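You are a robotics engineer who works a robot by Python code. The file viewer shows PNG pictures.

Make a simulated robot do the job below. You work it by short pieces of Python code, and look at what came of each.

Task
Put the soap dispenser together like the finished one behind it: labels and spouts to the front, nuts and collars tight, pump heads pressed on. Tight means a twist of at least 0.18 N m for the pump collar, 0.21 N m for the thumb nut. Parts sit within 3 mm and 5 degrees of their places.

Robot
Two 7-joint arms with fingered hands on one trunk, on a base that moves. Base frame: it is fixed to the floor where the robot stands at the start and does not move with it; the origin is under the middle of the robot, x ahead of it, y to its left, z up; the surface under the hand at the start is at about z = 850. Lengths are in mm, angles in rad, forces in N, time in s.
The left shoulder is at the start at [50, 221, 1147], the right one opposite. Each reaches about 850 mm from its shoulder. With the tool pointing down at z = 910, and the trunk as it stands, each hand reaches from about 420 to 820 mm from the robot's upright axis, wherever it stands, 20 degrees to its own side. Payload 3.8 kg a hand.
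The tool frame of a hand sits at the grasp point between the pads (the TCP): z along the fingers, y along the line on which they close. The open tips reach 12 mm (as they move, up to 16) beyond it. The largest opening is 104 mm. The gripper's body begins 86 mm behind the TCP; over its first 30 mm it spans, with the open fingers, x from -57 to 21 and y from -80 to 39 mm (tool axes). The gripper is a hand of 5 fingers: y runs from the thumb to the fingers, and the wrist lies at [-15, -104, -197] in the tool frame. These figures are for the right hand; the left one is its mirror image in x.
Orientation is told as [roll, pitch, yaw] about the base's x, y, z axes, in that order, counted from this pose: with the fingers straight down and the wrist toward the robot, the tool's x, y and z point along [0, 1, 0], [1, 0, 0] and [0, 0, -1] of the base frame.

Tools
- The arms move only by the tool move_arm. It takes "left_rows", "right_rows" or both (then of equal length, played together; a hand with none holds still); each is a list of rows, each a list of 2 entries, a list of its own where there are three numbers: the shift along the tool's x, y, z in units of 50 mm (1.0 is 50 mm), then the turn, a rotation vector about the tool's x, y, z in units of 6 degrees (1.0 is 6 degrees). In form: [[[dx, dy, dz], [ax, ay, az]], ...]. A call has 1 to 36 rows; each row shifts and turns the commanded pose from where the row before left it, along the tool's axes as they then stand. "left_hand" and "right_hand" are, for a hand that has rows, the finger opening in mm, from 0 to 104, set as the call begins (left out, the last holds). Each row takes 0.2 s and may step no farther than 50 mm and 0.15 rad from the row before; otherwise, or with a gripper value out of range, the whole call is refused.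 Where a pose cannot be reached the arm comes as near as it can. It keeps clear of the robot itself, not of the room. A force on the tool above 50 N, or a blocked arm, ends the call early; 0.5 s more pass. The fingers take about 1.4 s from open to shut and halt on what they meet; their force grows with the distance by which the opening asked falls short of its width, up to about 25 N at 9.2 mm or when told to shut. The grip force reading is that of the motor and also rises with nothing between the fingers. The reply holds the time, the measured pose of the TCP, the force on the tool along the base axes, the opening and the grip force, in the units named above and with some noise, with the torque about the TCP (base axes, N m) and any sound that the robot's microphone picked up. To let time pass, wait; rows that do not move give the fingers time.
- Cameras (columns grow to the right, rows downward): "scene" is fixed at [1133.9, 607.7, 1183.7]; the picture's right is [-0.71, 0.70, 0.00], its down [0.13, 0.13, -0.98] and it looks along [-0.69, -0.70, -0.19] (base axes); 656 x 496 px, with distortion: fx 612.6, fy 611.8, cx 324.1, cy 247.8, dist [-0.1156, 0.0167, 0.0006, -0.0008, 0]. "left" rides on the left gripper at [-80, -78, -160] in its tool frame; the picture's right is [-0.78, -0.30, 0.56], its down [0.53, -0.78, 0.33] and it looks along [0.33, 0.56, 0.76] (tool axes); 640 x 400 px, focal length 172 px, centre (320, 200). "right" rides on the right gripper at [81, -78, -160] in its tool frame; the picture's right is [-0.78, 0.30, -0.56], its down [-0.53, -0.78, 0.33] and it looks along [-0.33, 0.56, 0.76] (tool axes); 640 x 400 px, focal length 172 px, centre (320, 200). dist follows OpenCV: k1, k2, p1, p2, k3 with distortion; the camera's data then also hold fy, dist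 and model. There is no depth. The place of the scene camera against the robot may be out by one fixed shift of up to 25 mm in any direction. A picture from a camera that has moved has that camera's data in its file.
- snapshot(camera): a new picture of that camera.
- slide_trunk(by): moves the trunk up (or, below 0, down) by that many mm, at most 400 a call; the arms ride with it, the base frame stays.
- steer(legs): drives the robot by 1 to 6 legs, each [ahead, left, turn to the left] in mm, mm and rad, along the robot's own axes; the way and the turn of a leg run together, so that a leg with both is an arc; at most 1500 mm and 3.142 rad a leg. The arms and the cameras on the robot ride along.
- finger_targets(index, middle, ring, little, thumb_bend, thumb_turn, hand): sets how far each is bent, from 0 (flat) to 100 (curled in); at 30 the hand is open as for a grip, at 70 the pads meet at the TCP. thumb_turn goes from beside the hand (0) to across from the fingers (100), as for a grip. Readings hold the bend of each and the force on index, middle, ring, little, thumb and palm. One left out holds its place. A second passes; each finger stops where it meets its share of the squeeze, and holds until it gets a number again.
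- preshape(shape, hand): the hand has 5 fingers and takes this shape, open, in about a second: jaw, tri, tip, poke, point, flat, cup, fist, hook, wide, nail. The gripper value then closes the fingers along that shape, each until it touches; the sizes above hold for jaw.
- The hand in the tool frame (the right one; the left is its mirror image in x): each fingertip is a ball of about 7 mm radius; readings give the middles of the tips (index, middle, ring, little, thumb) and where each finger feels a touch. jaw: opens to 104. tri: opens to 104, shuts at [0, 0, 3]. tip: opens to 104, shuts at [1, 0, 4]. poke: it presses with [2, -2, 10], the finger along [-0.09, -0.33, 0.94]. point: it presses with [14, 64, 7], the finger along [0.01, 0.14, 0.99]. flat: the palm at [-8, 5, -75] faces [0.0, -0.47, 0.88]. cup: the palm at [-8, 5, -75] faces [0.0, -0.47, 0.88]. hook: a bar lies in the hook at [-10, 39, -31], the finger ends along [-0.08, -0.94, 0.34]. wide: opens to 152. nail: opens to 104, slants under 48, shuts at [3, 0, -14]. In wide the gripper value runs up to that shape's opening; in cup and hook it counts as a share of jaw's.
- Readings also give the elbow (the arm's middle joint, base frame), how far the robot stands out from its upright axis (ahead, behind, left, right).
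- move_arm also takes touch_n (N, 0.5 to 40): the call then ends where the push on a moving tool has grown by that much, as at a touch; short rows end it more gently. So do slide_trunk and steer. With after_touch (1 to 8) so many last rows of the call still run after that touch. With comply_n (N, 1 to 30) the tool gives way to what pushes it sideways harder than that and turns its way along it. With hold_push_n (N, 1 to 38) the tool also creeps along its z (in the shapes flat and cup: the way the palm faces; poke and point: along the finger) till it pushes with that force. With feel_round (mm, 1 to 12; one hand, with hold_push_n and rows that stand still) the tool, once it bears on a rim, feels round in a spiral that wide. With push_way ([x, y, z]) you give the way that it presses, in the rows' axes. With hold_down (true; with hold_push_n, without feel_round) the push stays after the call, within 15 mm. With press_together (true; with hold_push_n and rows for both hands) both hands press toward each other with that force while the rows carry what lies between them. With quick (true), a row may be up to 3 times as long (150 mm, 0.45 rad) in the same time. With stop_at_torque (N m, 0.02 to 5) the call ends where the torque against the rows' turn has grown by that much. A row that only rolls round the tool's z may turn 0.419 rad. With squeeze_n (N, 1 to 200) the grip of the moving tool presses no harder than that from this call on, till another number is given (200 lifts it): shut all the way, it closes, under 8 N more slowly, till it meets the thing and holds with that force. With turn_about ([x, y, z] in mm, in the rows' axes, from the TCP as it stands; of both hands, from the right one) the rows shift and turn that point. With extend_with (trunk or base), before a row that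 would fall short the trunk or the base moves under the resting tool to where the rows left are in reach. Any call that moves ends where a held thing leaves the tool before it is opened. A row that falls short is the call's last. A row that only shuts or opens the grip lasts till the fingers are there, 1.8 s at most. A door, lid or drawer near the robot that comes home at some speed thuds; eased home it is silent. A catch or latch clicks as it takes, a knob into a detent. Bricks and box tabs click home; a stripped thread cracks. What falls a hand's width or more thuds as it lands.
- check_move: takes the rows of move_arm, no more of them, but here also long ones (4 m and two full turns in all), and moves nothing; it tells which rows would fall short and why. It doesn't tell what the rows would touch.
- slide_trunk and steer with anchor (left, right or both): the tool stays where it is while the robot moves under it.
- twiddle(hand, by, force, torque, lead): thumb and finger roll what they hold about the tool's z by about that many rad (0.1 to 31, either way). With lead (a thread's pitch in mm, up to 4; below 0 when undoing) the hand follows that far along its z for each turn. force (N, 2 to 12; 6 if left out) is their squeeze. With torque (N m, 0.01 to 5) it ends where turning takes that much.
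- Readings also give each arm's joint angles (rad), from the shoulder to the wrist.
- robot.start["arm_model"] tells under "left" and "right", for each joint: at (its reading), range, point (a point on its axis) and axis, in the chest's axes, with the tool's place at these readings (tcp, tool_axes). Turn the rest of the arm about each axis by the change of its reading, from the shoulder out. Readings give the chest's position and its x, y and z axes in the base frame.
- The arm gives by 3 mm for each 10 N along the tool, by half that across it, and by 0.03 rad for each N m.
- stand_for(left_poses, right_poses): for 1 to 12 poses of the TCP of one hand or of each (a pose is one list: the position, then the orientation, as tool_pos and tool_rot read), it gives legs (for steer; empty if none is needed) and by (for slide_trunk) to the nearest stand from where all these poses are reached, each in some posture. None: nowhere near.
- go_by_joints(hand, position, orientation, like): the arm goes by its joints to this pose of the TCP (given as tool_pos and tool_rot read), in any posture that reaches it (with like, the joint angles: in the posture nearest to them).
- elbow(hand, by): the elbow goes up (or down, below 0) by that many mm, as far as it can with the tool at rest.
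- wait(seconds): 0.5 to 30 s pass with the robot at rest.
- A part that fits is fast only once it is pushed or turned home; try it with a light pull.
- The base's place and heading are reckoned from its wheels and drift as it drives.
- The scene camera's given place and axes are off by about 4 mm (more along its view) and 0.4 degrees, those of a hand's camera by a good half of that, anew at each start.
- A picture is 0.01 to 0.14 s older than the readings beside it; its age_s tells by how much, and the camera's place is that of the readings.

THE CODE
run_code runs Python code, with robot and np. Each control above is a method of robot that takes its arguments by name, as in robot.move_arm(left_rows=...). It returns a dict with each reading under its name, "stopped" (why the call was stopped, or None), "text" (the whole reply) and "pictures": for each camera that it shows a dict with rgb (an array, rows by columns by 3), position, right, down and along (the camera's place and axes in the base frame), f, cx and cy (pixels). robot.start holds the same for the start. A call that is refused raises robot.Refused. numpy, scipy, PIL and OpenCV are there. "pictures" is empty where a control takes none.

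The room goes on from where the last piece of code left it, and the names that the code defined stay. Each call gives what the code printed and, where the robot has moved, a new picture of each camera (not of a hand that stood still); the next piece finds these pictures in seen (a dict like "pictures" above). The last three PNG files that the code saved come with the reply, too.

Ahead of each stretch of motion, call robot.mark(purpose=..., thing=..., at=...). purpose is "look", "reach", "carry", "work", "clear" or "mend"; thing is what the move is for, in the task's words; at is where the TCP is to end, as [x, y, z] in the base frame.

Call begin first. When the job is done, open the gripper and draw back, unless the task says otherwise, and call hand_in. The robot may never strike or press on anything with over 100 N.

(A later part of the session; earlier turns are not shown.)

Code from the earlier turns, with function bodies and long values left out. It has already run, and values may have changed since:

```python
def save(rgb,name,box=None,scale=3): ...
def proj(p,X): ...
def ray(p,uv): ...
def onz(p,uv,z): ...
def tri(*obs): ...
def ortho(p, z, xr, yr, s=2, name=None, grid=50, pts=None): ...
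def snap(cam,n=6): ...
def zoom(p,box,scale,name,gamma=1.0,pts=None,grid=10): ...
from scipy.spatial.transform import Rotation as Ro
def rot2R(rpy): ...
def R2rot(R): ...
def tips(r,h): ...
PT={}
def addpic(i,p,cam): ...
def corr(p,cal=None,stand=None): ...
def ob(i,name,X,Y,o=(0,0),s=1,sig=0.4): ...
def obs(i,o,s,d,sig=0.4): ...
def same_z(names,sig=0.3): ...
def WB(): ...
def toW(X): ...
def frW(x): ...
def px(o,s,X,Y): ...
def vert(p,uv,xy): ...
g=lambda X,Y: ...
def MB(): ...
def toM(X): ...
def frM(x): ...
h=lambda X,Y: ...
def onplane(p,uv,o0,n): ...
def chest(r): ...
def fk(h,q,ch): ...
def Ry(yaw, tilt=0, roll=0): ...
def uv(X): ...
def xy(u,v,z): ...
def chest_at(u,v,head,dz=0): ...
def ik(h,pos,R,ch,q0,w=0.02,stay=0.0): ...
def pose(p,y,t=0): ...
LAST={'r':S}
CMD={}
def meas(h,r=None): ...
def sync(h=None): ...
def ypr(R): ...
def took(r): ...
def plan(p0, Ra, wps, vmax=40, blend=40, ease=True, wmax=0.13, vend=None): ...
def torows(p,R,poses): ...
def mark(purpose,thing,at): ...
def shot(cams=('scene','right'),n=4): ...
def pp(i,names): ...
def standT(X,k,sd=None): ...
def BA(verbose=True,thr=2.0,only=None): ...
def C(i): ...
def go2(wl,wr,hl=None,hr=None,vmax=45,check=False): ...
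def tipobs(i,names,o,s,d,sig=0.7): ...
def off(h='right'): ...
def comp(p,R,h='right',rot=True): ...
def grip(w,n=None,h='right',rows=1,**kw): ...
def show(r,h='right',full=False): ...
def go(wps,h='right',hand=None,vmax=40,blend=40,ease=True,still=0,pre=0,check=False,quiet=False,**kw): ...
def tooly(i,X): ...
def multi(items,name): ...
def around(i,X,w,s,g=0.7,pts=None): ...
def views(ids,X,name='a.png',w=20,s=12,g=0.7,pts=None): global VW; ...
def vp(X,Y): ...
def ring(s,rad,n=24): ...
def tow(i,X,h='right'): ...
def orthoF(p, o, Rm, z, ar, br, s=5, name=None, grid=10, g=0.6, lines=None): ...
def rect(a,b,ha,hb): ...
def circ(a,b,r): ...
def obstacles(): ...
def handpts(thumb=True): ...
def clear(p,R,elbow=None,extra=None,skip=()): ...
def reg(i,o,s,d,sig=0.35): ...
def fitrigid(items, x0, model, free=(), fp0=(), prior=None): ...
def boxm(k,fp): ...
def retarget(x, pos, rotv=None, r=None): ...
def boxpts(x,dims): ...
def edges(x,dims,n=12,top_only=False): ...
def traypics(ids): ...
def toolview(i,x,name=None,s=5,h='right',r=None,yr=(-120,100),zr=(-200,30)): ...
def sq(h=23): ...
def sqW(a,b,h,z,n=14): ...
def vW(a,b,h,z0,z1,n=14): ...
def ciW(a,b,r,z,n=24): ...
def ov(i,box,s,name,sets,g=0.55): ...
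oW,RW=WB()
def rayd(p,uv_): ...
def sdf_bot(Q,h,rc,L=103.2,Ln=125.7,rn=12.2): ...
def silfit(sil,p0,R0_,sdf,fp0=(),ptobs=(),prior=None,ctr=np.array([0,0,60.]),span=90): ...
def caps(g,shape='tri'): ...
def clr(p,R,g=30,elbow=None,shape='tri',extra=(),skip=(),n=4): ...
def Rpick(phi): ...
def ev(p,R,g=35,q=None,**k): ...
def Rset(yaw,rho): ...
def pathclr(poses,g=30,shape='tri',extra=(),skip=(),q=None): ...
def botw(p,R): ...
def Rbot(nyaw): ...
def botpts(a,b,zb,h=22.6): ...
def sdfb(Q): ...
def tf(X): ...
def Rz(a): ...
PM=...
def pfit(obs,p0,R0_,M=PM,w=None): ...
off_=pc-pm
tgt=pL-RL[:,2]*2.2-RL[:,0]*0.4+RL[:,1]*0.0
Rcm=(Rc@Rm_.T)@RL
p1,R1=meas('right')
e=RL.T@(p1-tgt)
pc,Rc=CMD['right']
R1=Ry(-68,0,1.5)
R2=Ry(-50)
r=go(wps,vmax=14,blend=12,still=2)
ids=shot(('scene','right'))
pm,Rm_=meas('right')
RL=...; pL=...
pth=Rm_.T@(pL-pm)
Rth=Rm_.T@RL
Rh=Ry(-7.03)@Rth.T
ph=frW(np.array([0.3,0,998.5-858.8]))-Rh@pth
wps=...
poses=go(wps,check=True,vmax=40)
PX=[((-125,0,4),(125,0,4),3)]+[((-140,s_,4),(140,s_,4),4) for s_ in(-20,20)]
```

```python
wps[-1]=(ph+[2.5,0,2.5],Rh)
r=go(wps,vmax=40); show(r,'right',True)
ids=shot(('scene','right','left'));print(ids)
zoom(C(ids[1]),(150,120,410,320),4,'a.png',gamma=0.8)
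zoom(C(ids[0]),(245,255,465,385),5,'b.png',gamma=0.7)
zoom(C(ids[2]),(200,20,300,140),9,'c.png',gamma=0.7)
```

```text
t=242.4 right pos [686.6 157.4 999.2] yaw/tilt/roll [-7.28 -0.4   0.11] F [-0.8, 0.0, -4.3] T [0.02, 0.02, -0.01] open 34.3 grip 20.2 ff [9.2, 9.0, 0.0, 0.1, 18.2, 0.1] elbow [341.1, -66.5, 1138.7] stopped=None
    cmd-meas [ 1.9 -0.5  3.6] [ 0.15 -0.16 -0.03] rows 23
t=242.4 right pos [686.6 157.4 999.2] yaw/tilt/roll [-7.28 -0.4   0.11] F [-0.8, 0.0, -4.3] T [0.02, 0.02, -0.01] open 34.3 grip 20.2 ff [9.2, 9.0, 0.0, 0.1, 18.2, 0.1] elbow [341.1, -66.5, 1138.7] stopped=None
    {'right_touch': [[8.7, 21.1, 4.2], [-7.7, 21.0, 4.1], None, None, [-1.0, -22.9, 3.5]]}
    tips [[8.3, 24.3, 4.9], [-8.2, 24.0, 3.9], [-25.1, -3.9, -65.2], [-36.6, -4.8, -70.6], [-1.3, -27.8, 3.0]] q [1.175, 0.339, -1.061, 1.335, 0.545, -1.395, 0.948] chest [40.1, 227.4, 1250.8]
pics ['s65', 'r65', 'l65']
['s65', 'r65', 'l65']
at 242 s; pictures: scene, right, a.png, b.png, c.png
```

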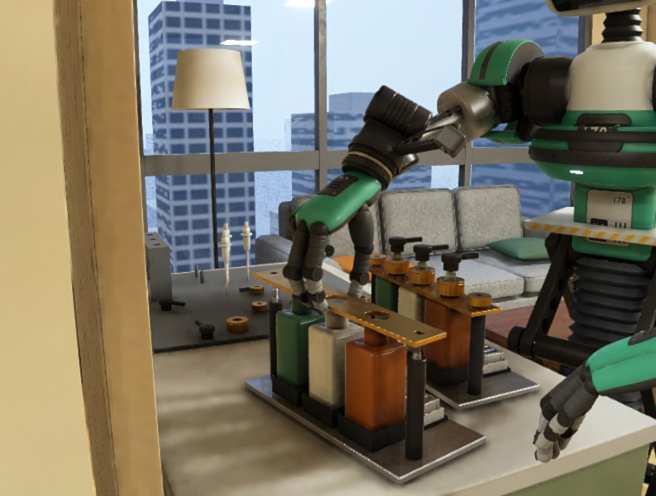

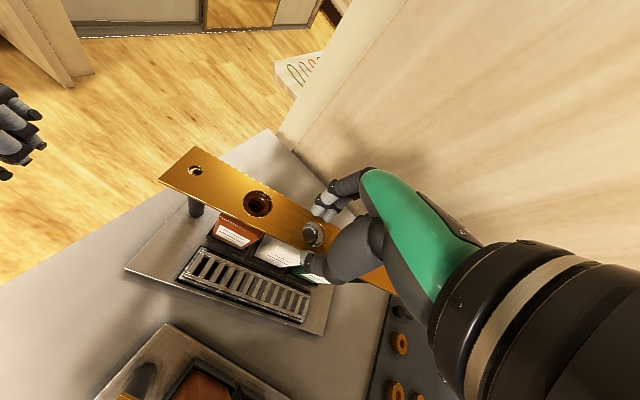

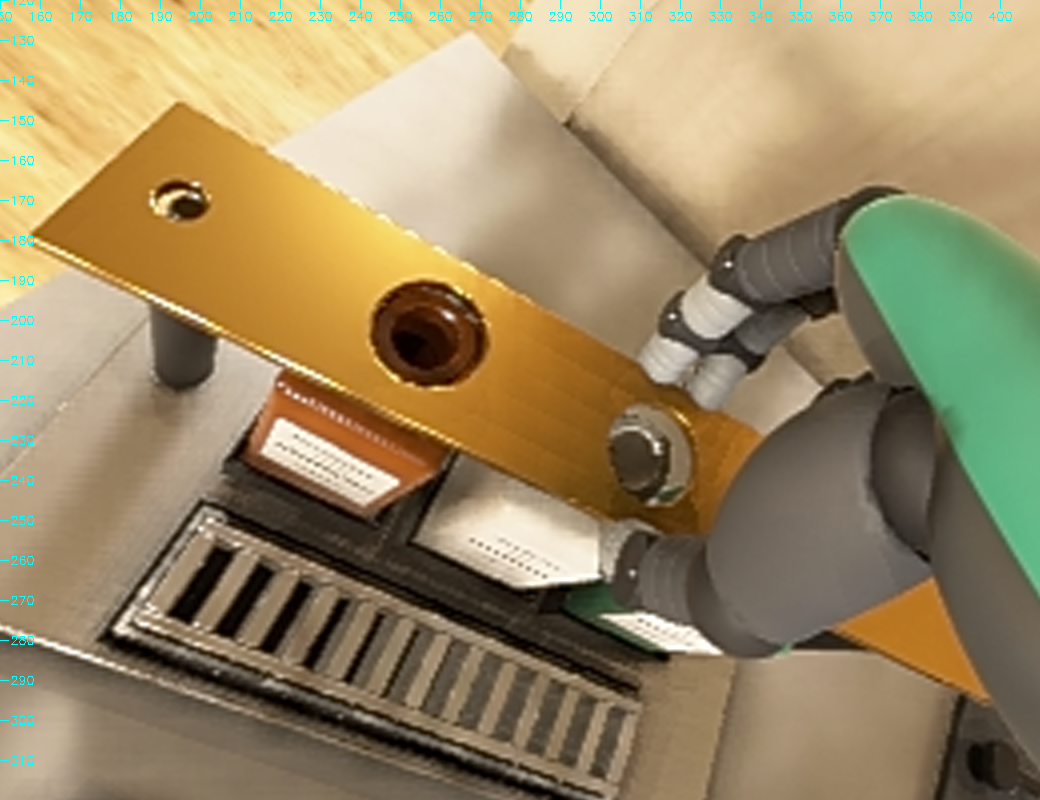

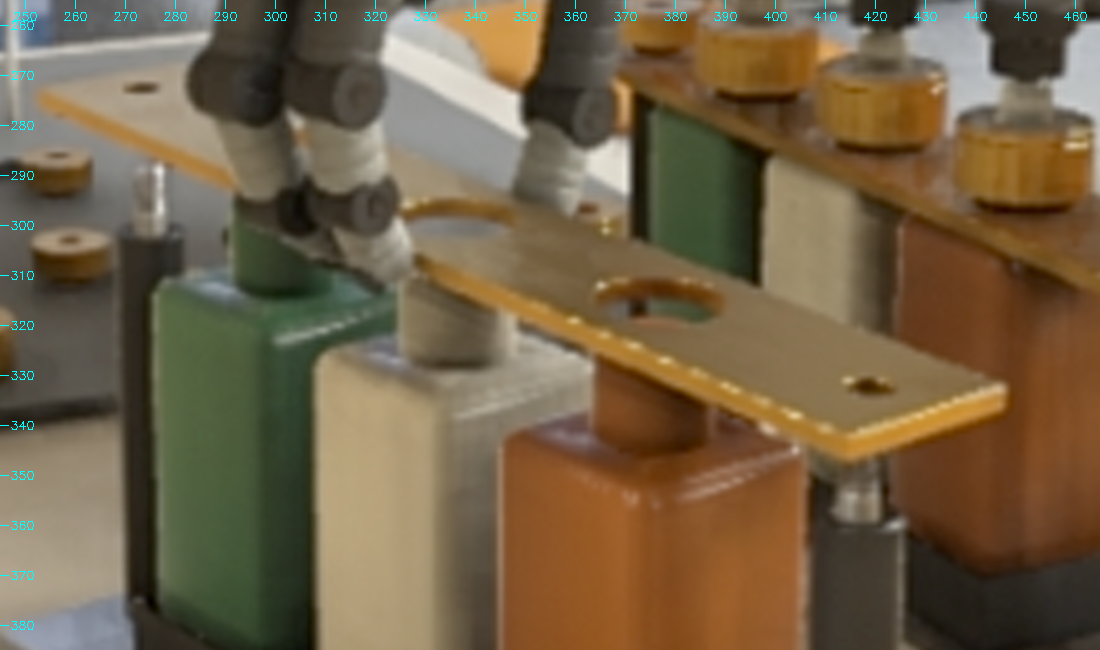

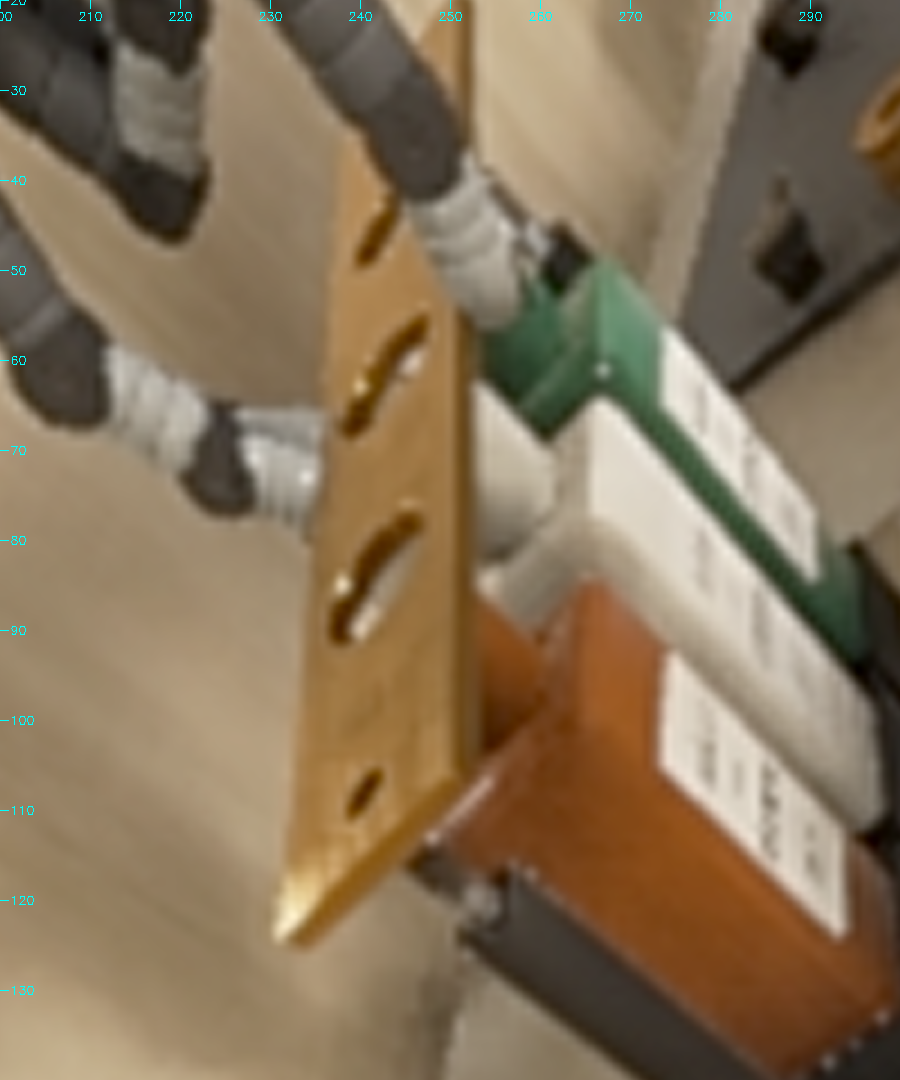

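```python
pm,Rm_=meas('right')
obs=[('r65',(150,120),4,{'h1':(180,201),'n1':(430,333),'n2':(650,455),'c1':(178,100),'c2':(30,235)}),
('s65',(245,255),5,{'c3':(40,92),'c1':(846,440),'c2':(1006,386),'h1':(867,385),'h2':(141,88),'n1':(658,300),'n2':(456,216)}),
('l65',(200,20),9,{'h1':(366,794),'n1':(377,577),'n2':(386,376),'c2':(455,768),'c1':(277,935)})]
pL,RL=pfit(obs,pm,Rm_)
print('hand',Rm_.T@(pL-pm),np.degrees(Ro.from_matrix(Rm_.T@RL).as_rotvec()))
for k in['h1','n1','n2','n3','h2','c1','c2']: print(k,toW(pL+RL@np.array(PM[k])).round(1))
print('posts',toW(PT['post1']),toW(PT['post2']))
# scene only: lateral offsets of necks
for k,P_,b in(('g',(193,392),-66),('c',(399,467),0),('o',(635,552),66)):
    u_=px((270,230),6,*P_); print(k,np.array(u_)-proj(C('s50'),frW(np.array([0.3,b,125.9]))))
print('post1',np.array(px((245,255),5,149,165))-proj(C('s65'),PT['post1']),'post2',np.array(px((245,255),5,856,500))-proj(C('s65'),PT['post2']-[0,0,15]))
zoom(C('r65'),(180,155,340,255),7,'a.png',gamma=0.8)
```

```text
res [ 0.6  0.3  0.1  0.8  0.5  0.2  0.3 -0.1 -1.5  0.2 -0.7 -0.7 -0.3 -0.7 -0.1 -0.4  0.1  0.1  0.4  0.1 -0.1 -0.1 -0.2  0.1 -0.2  0.4  0.1  0.5  0.4
  0.9 -0.7  0.6  0.2  0.8]
hand [ 0.38 -1.09  3.32] [ 0.96 -2.79 -0.86]
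h1 [ -1.5 124.3 131.2]
n1 [ -0.8  65.4 134. ]
n2 [ -0.1  -0.6 137.1]
n3 [  0.6 -66.5 140.1]
h2 [   1.2 -125.4  142.9]
c1 [ 20.3 139.8 130.3]
c2 [-23.7 139.3 130.7]
posts [   0.09 -124.93  122.42] [ -0.09 124.93 122.41]
g [ 0.56 -0.28]
c [ 0.5 -0.4]
o [-0.15 -0.85]
post1 [-0.18 -0.38] post2 [-0.98 -1.14]
at 242 s; pictures: a.png
```

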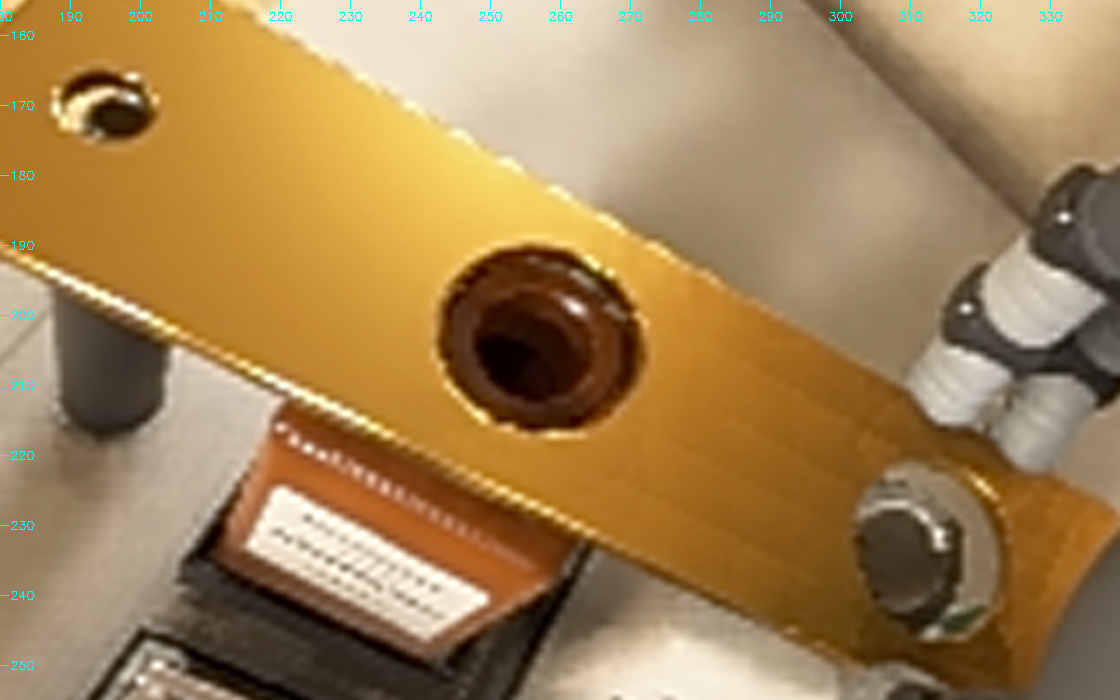

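```python
pth=Rm_.T@(pL-pm); Rth=Rm_.T@RL
RLt=Ro.from_rotvec(RW[:,0]*np.radians(0.25)).as_matrix()@Ry(-7.03)
pLt=frW(np.array([0.35,0.0,133.5]))
Rmt=RLt@Rth.T; pmt=pLt-Rmt@pth
pc,Rc=CMD['right']
Rct=Rc@Rm_.T@Rmt
r=go([(pc+(pmt-pm),Rct)],vmax=6,ease=False)
p1,R1=meas('right'); pl1=p1+R1@pth; Rl1=R1@Rth
e1=toW(pl1+Rl1@np.array(PM['h1']))-[0.35,125,0]; e2=toW(pl1+Rl1@np.array(PM['h2']))-[0.35,-125,0]; print(e1,e2)
e=0.5*(e1+e2); e[2]=0
pc,Rc=CMD['right']
d=-RW@e*0.8
dy=np.degrees((e1[0]-e2[0])/250)
Rc2=Rz(dy*0.8)@Rc
r=go([(pc+d+[0,0,-1.5],Rc2),(pc+d+[0,0,-27],Rc2)],vmax=3.2,blend=0.5,ease=False,touch_n=4); show(r,'right',True)
ids=shot(('scene','right','left'));print(ids)
zoom(C(ids[1]),(150,120,410,320),4,'a.png',gamma=0.8)
zoom(C(ids[0]),(245,255,465,385),5,'b.png',gamma=0.7)
zoom(C(ids[2]),(200,20,300,140),9,'c.png',gamma=0.7)
```

```text
t=243.0 right pos [686.3 156.5 995.7] yaw/tilt/roll [-7.79 -0.8   2.86] F [-0.2, -0.4, -4.1] T [0.01, -0.03, 0.0] open 34.5 grip 20.2 ff [10.6, 8.7, 0.0, 0.0, 19.4, 0.0] elbow [339.8, -72.7, 1135.3] stopped=None
    cmd-meas [2.7 0.8 3.5] [ 0.31 -0.31 -0.16] rows 1
[ -0.92  -1.33 133.73] [ -0.37  -1.33 133.43]
t=244.2 right pos [688.1 159.  992.5] yaw/tilt/roll [-7.73 -0.57  2.81] F [0.0, -0.8, -2.8] T [0.01, 0.0, -0.01] open 34.5 grip 20.2 ff [10.2, 9.2, 0.1, 0.0, 19.4, 0.1] elbow [336.3, -68.7, 1135.2] stopped=stopped in row 4 (right hand): the force on the tool changed by as much as was asked; the commanded pose now lies on the row's line, as far along as the tool got
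    cmd-meas [ 1.5 -0.7  0. ] [ 0.34 -0.54 -0.31] rows 9
t=244.2 right pos [688.1 159.  992.5] yaw/tilt/roll [-7.73 -0.57  2.81] F [0.0, -0.8, -2.8] T [0.01, 0.0, -0.01] open 34.5 grip 20.2 ff [10.2, 9.2, 0.1, 0.0, 19.4, 0.1] elbow [336.3, -68.7, 1135.2] stopped=stopped in row 4 (right hand): the force on the tool changed by as much as was asked; the commanded pose now lies on the row's line, as far along as the tool got
    {'right_touch': [[9.2, 21.4, 3.8], [-10.0, 21.9, 3.6], None, None, [0.7, -22.8, 3.2]]}
    tips [[8.3, 24.3, 4.9], [-9.9, 24.7, 2.7], [-25.1, -3.9, -65.2], [-36.6, -4.8, -70.6], [-0.2, -27.6, 2.8]] q [1.147, 0.351, -1.044, 1.346, 0.541, -1.356, 0.97] chest [40.0, 227.4, 1250.8]
pics ['s66', 'r66', 'l66']
['s66', 'r66', 'l66']
at 244 s; pictures: scene, right, a.png, b.png, c.png
```

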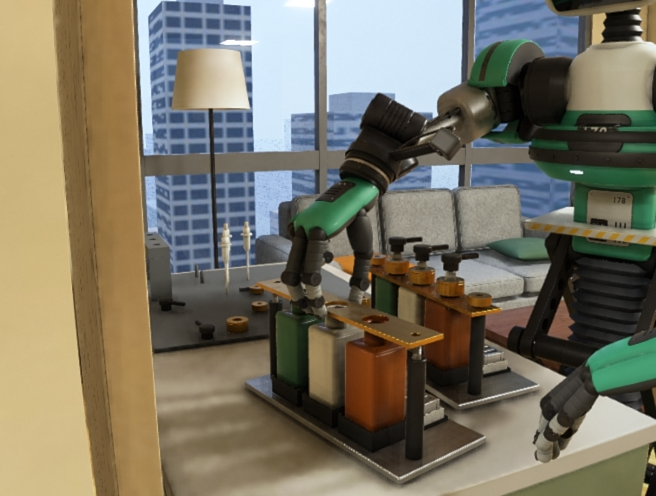

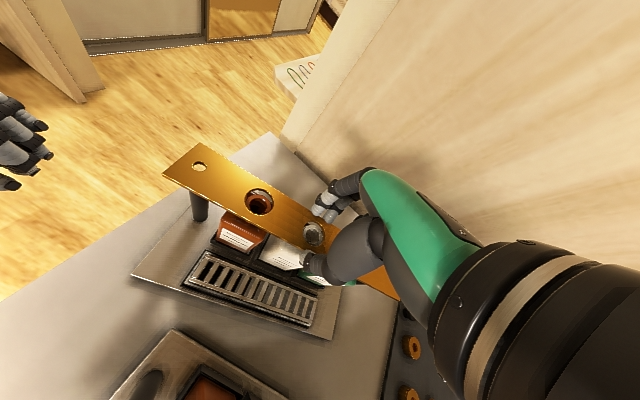

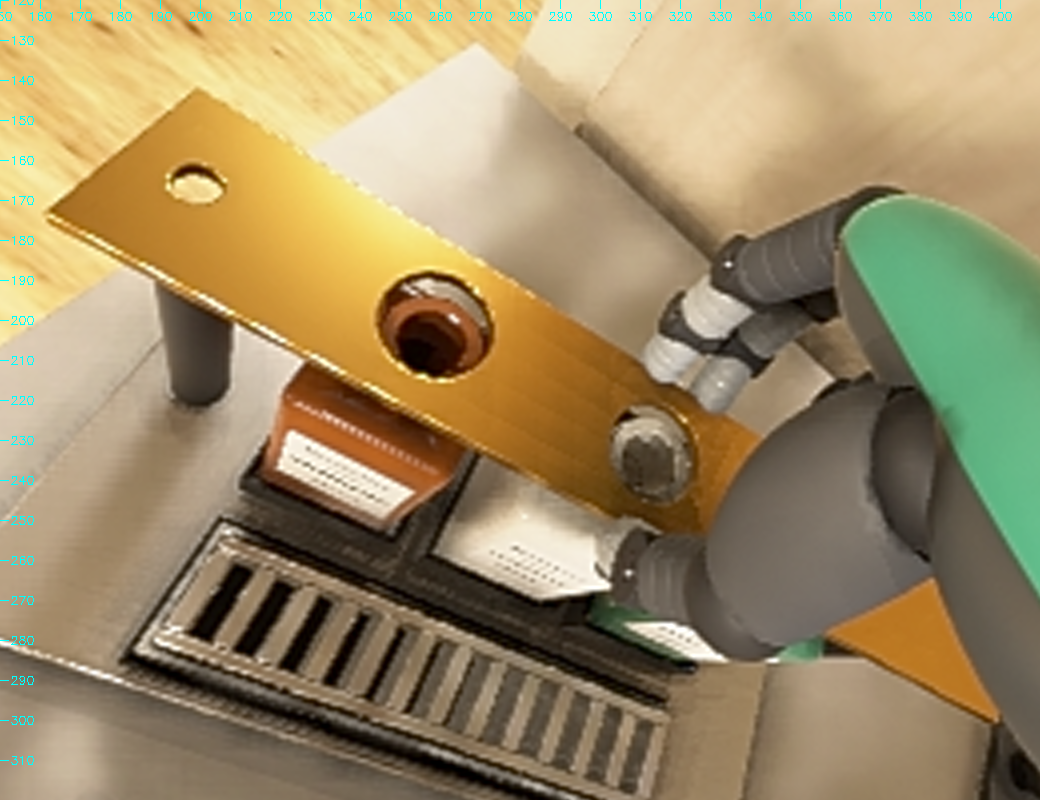

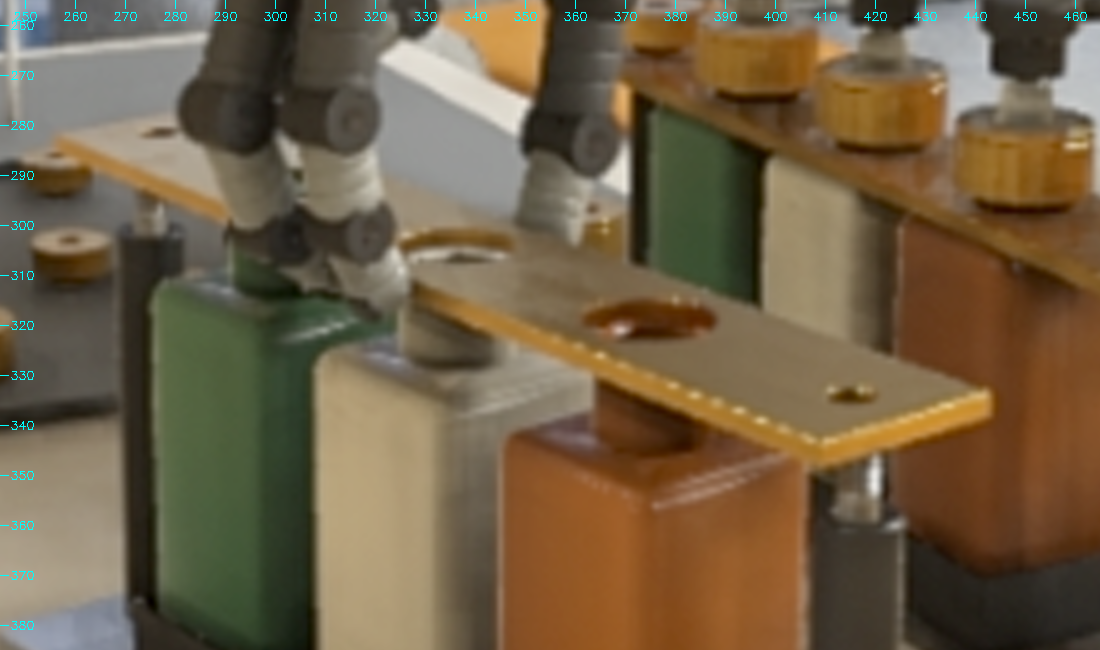

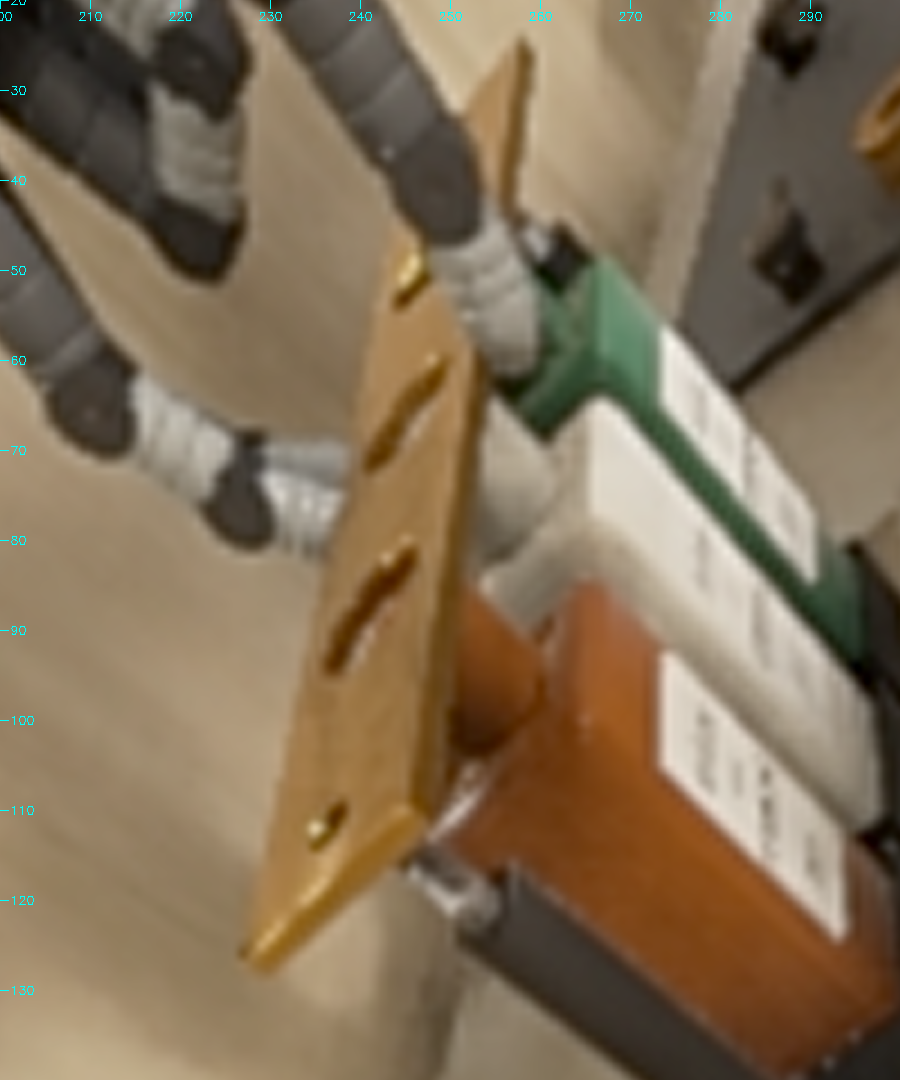

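```python
pm,Rm_=meas('right')
obs=[('r66',(150,120),4,{'h1':(196,184),'n1':(436,326),'n2':(653,454),'c1':(198,87),'c2':(45,216),'c4':(996,722)}),
('s66',(245,255),5,{'c3':(56,141),'c1':(822,444),'c2':(991,394),'h1':(851,393),'h2':(159,132),'n1':(651,319),'n2':(455,246)}),
('l66',(200,20),9,{'h1':(325,826),'n1':(371,612),'n2':(406,414),'c2':(414,808),'c1':(245,952),'c4':(524,42)})]
pL,RL=pfit(obs,pm,Rm_)
print('hand',Rm_.T@(pL-pm),np.degrees(Ro.from_matrix(Rm_.T@RL).as_rotvec()))
for k in['h1','n1','n2','n3','h2','c1','c2']: print(k,toW(pL+RL@np.array(PM[k])).round(1))
zoom(C('r66'),(180,155,340,255),7,'a.png',gamma=0.8)
```

```text
res [-0.3  0.4  0.1  0.1  0.4 -0.1 -0.7 -0.5 -1.9 -0.6 -0.1  1.3 -1.  -1.1 -0.9 -0.8 -0.7 -0.6 -0.8  0.1 -0.4  0.5 -1.2 -0.2 -0.7 -0.1  1.6 -0.   0.7
  0.2  0.6  0.8  0.1 -0.1  0.3  1.3  0.2 -0. ]
hand [-0.63 -0.75  2.76] [ 0.57 -2.65  0.92]
h1 [  5.  125.3 131.3]
n1 [  3.3  66.3 131.1]
n2 [  1.5   0.3 130.9]
n3 [ -0.4 -65.6 130.7]
h2 [  -2.  -124.6  130.6]
c1 [ 27.4 140.  131.3]
c2 [-16.5 141.2 131.3]
at 244 s; pictures: a.png
```

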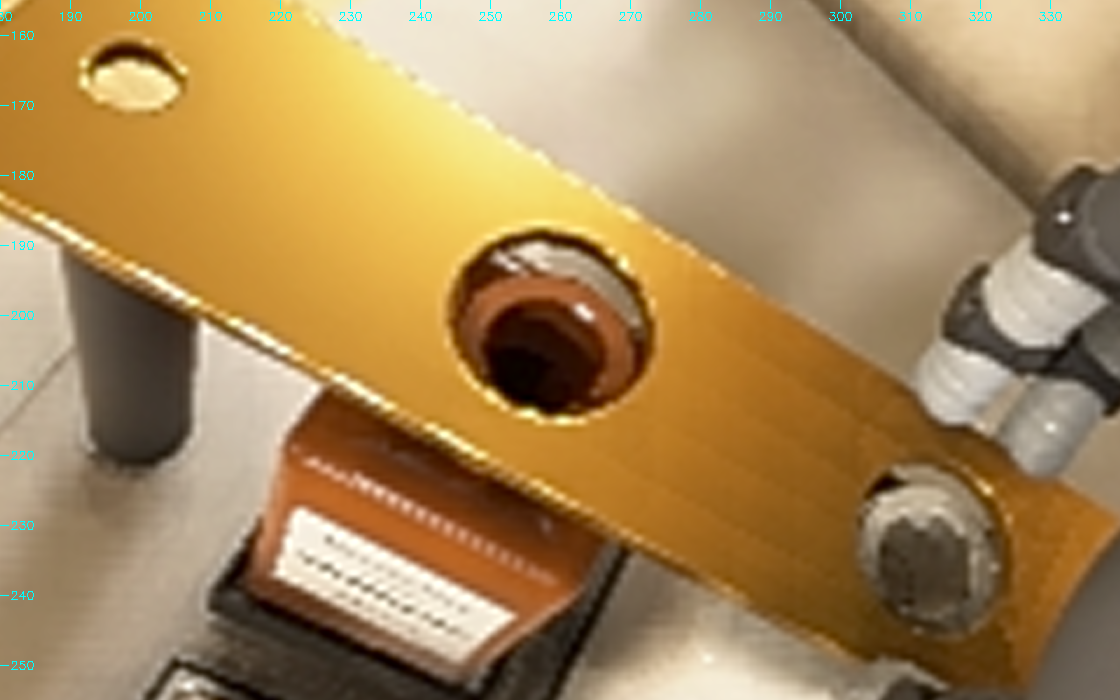

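```python
pc,Rc=CMD['right']
r=go([(pc+RW@np.array([-1.1,-0.2,1.5]),Rz(1.5)@Rc)],vmax=1.2,ease=False); show(r,'right',True)
ids=shot(('scene','right','left'));print(ids)
zoom(C(ids[1]),(150,120,410,320),4,'a.png',gamma=0.8)
zoom(C(ids[0]),(245,255,465,385),5,'b.png',gamma=0.7)
zoom(C(ids[2]),(200,20,300,140),9,'c.png',gamma=0.7)
```

```text
t=244.9 right pos [686.5 159.4 992.2] yaw/tilt/roll [-6.47 -0.92  3.04] F [-0.5, 0.6, -4.1] T [-0.02, 0.0, 0.01] open 34.1 grip 19.5 ff [9.7, 9.9, 0.1, 0.1, 19.4, 0.0] elbow [337.3, -71.4, 1132.8] stopped=None
    cmd-meas [ 2.  -1.2  1.8] [ 0.16 -0.17 -0.08] rows 2
t=244.9 right pos [686.5 159.4 992.2] yaw/tilt/roll [-6.47 -0.92  3.04] F [-0.5, 0.6, -4.1] T [-0.02, 0.0, 0.01] open 34.1 grip 19.5 ff [9.7, 9.9, 0.1, 0.1, 19.4, 0.0] elbow [337.3, -71.4, 1132.8] stopped=None
    {'right_touch': [[10.8, 21.6, 3.8], [-7.3, 22.0, 3.8], None, None, [-0.2, -23.3, 2.8]]}
    tips [[9.7, 24.4, 4.4], [-7.1, 26.1, 3.6], [-25.1, -3.9, -65.2], [-36.6, -4.8, -70.6], [-1.0, -26.7, 3.5]] q [1.141, 0.363, -1.04, 1.363, 0.55, -1.347, 0.955] chest [40.1, 227.3, 1250.8]
pics ['s67', 'r67', 'l67']
['s67', 'r67', 'l67']
at 245 s; pictures: scene, a.png, b.png, c.png
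```

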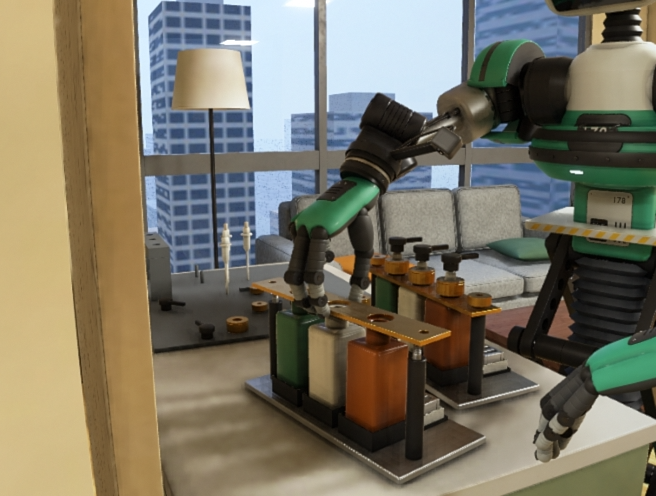

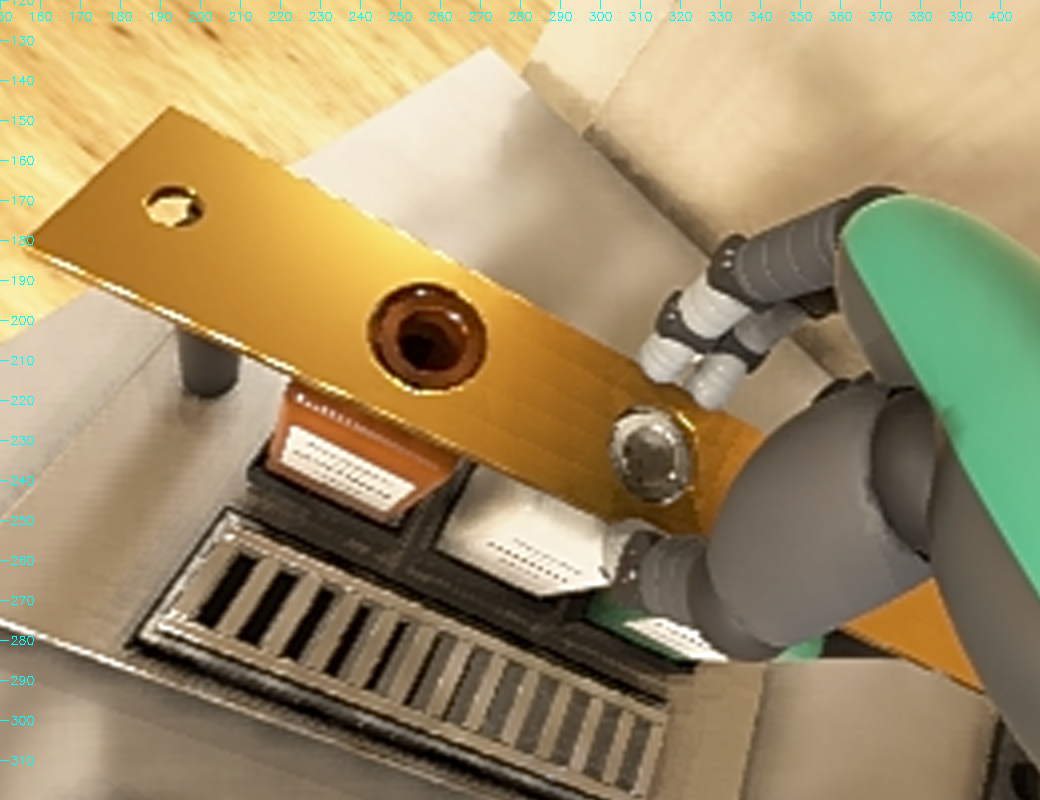

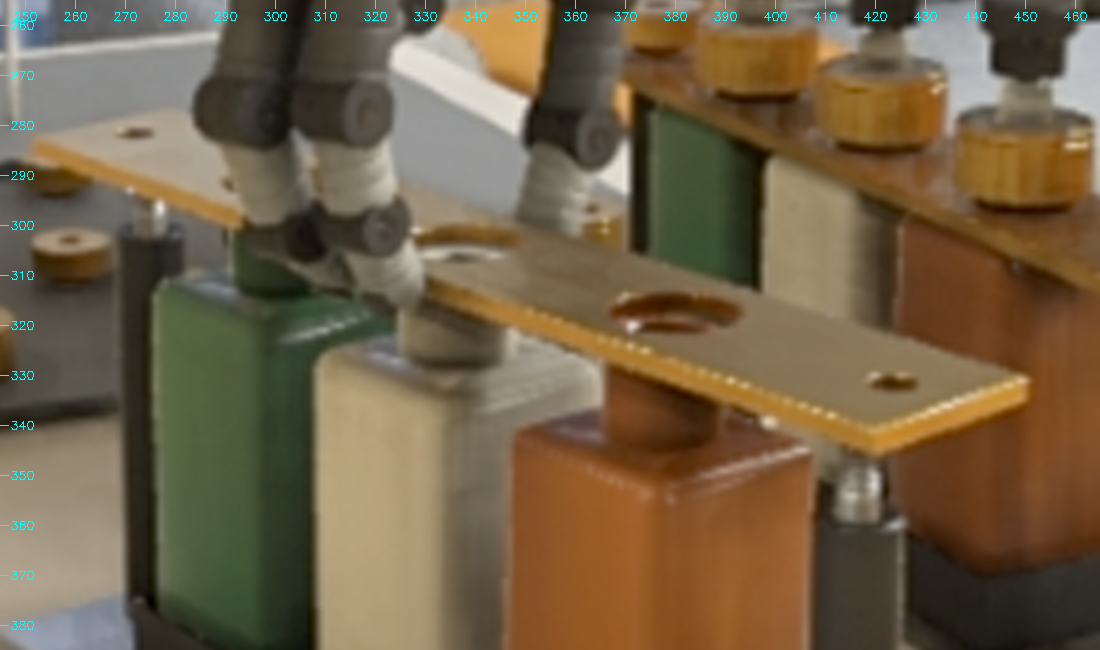

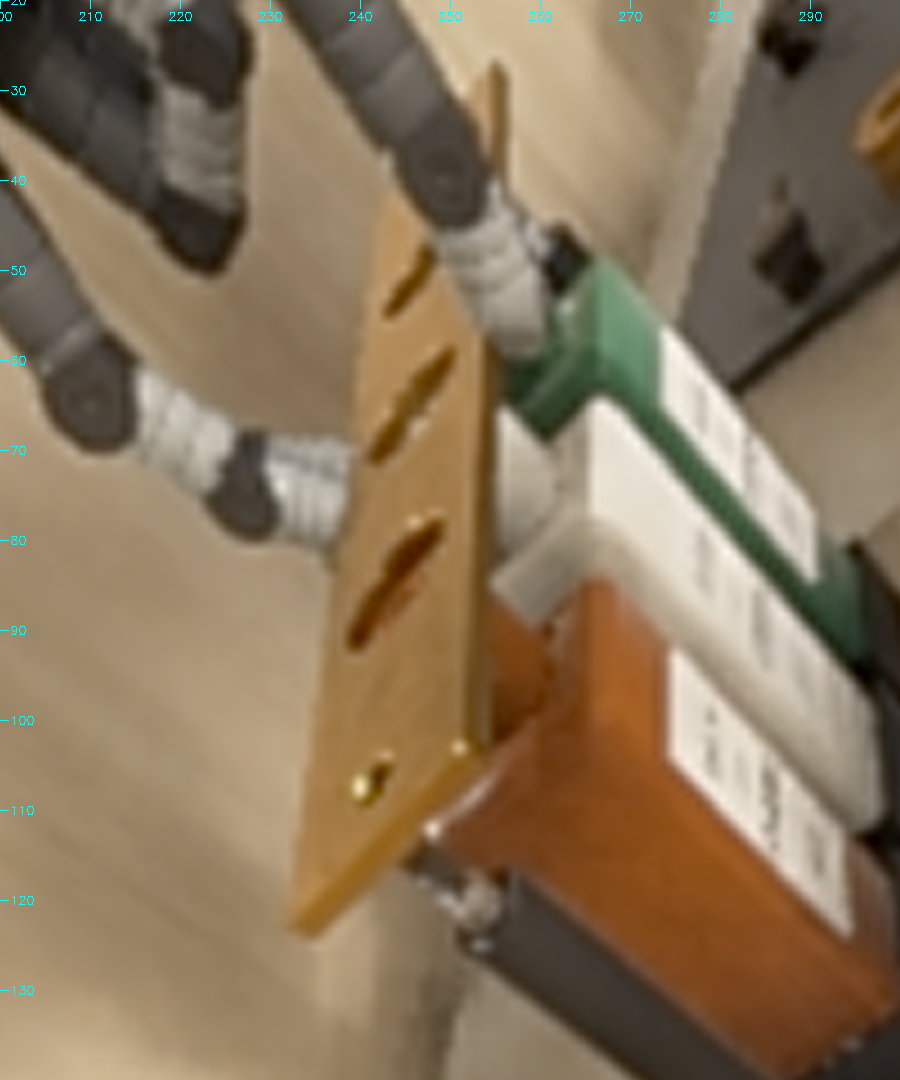

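```python
pm,Rm_=meas('right')
obs=[('r67',(150,120),4,{'h1':(175,206),'n1':(428,338),'n2':(651,455),'c1':(171,104),'c2':(24,242)}),
('s67',(245,255),5,{'c3':(33,145),'c1':(874,436),'c2':(1029,380),'h1':(891,381),'h2':(134,132),'n1':(677,312),'n2':(467,242)}),
('l67',(200,20),9,{'h1':(371,783),'n1':(396,585),'n2':(412,407),'c2':(460,748),'c1':(288,918),'c4':(497,62)})]
pL,RL=pfit(obs,pm,Rm_)
print('hand',Rm_.T@(pL-pm),np.degrees(Ro.from_matrix(Rm_.T@RL).as_rotvec()))
for k in['h1','n1','n2','n3','h2','c1','c2']: print(k,toW(pL+RL@np.array(PM[k])).round(1))
ids=shot(('scene','right','left'),n=1);print(ids)
zoom(C(ids[0]),(245,255,465,385),5,'b.png',gamma=0.7)
zoom(C(ids[1]),(180,155,340,255),7,'a.png',gamma=0.8)
```

```text
res [ 0.6  0.7  0.2  0.3  0.3 -0.   0.3  0.7 -1.4  0.7 -0.3 -1.   0.  -1.3 -0.1 -1.4  0.1 -0.   0.9  0.7 -0.6 -0.4 -0.8 -0.1  0.2  1.  -0.3  0.9  0.1
  0.9 -0.5  1.  -0.4  2.1  0.2 -0. ]
hand [ 1.12 -0.85  1.5 ] [ 2.16 -2.97 -1.63]
h1 [ -5.2 127.1 132.1]
n1 [ -2.8  68.2 132. ]
n2 [ -0.3   2.2 131.9]
n3 [  2.3 -63.7 131.9]
h2 [   4.6 -122.7  131.8]
c1 [ 16.2 143.3 131.6]
c2 [-27.7 141.5 132.6]
pics ['s68', 'r68', 'l68']
['s68', 'r68', 'l68']
at 245 s; pictures: b.png, a.png
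```

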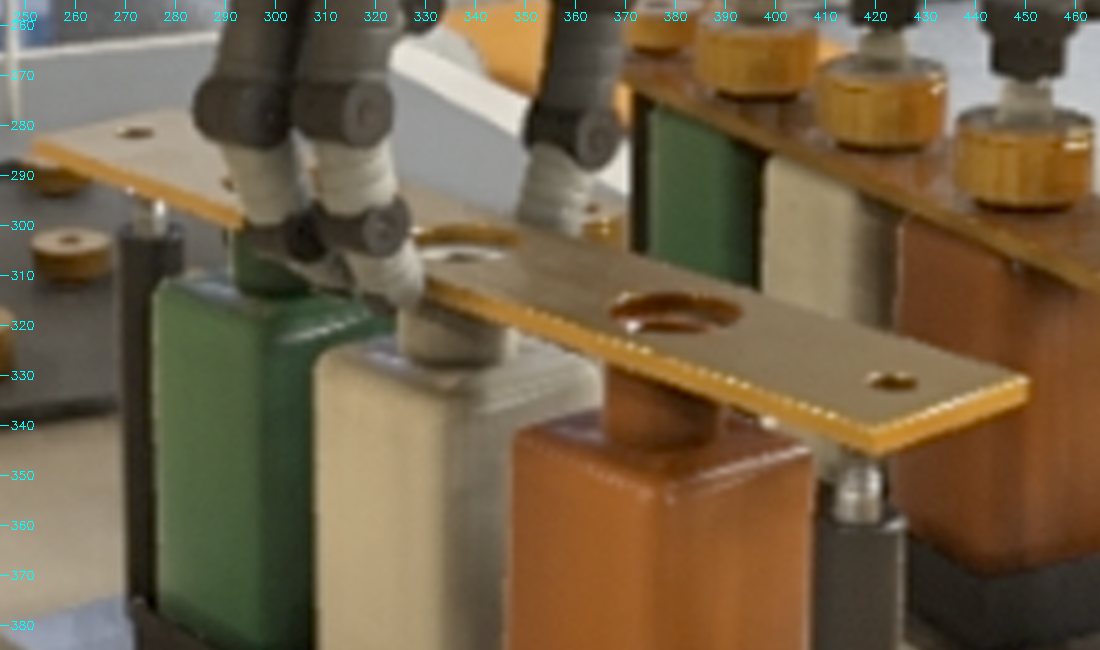

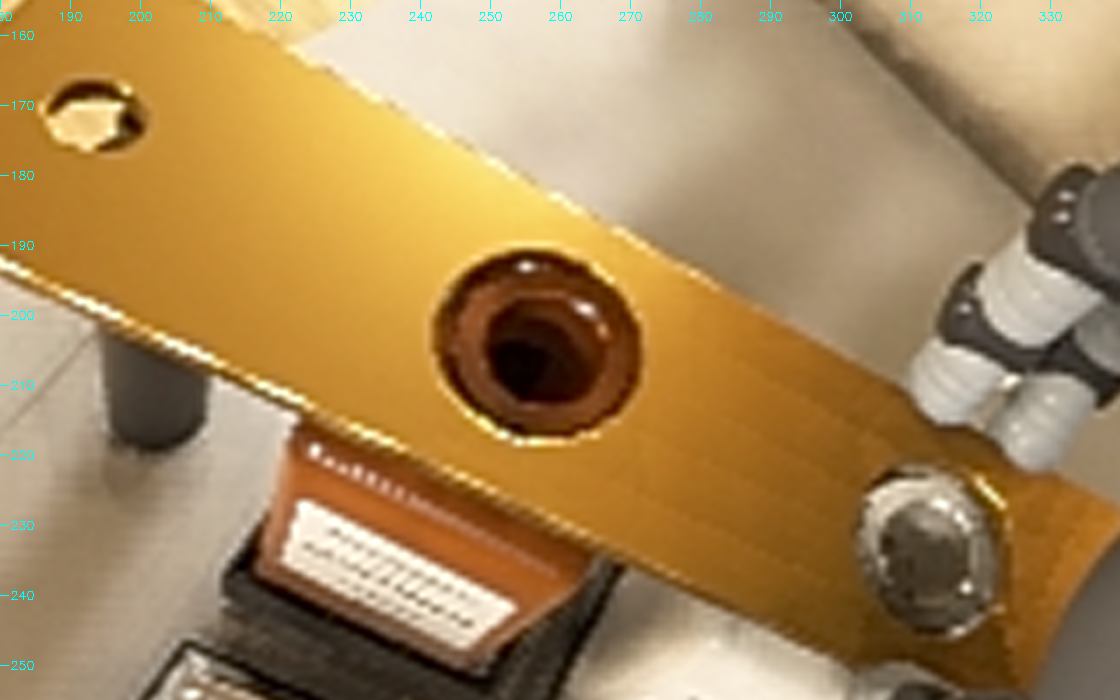

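```python
pc,Rc=CMD['right']
def slow(dW,dyaw,n,**kw):
    pc,Rc=CMD['right']; d=RW@np.array(dW,float); rows=[]; R_=Rc.copy()
    w=np.sin(np.linspace(0,np.pi,n+2)[1:-1])**2; w/=w.sum()
    for k in w:
        rows.append([list((R_.T@(d*k))/50),list(R_.T@np.array([0,0,dyaw*k/6.]))]); R_=Rz(dyaw*k)@R_
    r=took(robot.move_arm(right_rows=rows,**kw)); r=LAST['r']
    CMD['right']=(pc+d,R_)
    if r['stopped']: sync('right')
    show(r,'right'); return r
r=slow([0.5,-2.0,0.3],-1.3,6)
ids=shot(('scene','right','left'),n=2);print(ids)
zoom(C(ids[1]),(150,120,410,320),4,'a.png',gamma=0.8)
zoom(C(ids[0]),(245,255,465,385),5,'b.png',gamma=0.7)
zoom(C(ids[2]),(200,20,300,140),9,'c.png',gamma=0.7)
```

```text
t=246.2 right pos [686.  156.4 992.9] yaw/tilt/roll [-7.79 -0.74  2.81] F [0.5, -0.2, -5.1] T [0.03, 0.01, 0.0] open 34.1 grip 19.6 ff [10.2, 9.4, 0.0, 0.1, 19.6, 0.0] elbow [336.4, -72.1, 1133.8] stopped=None
pics ['s69', 'r69', 'l69']
['s69', 'r69', 'l69']
at 246 s; pictures: scene, a.png, b.png, c.png
```

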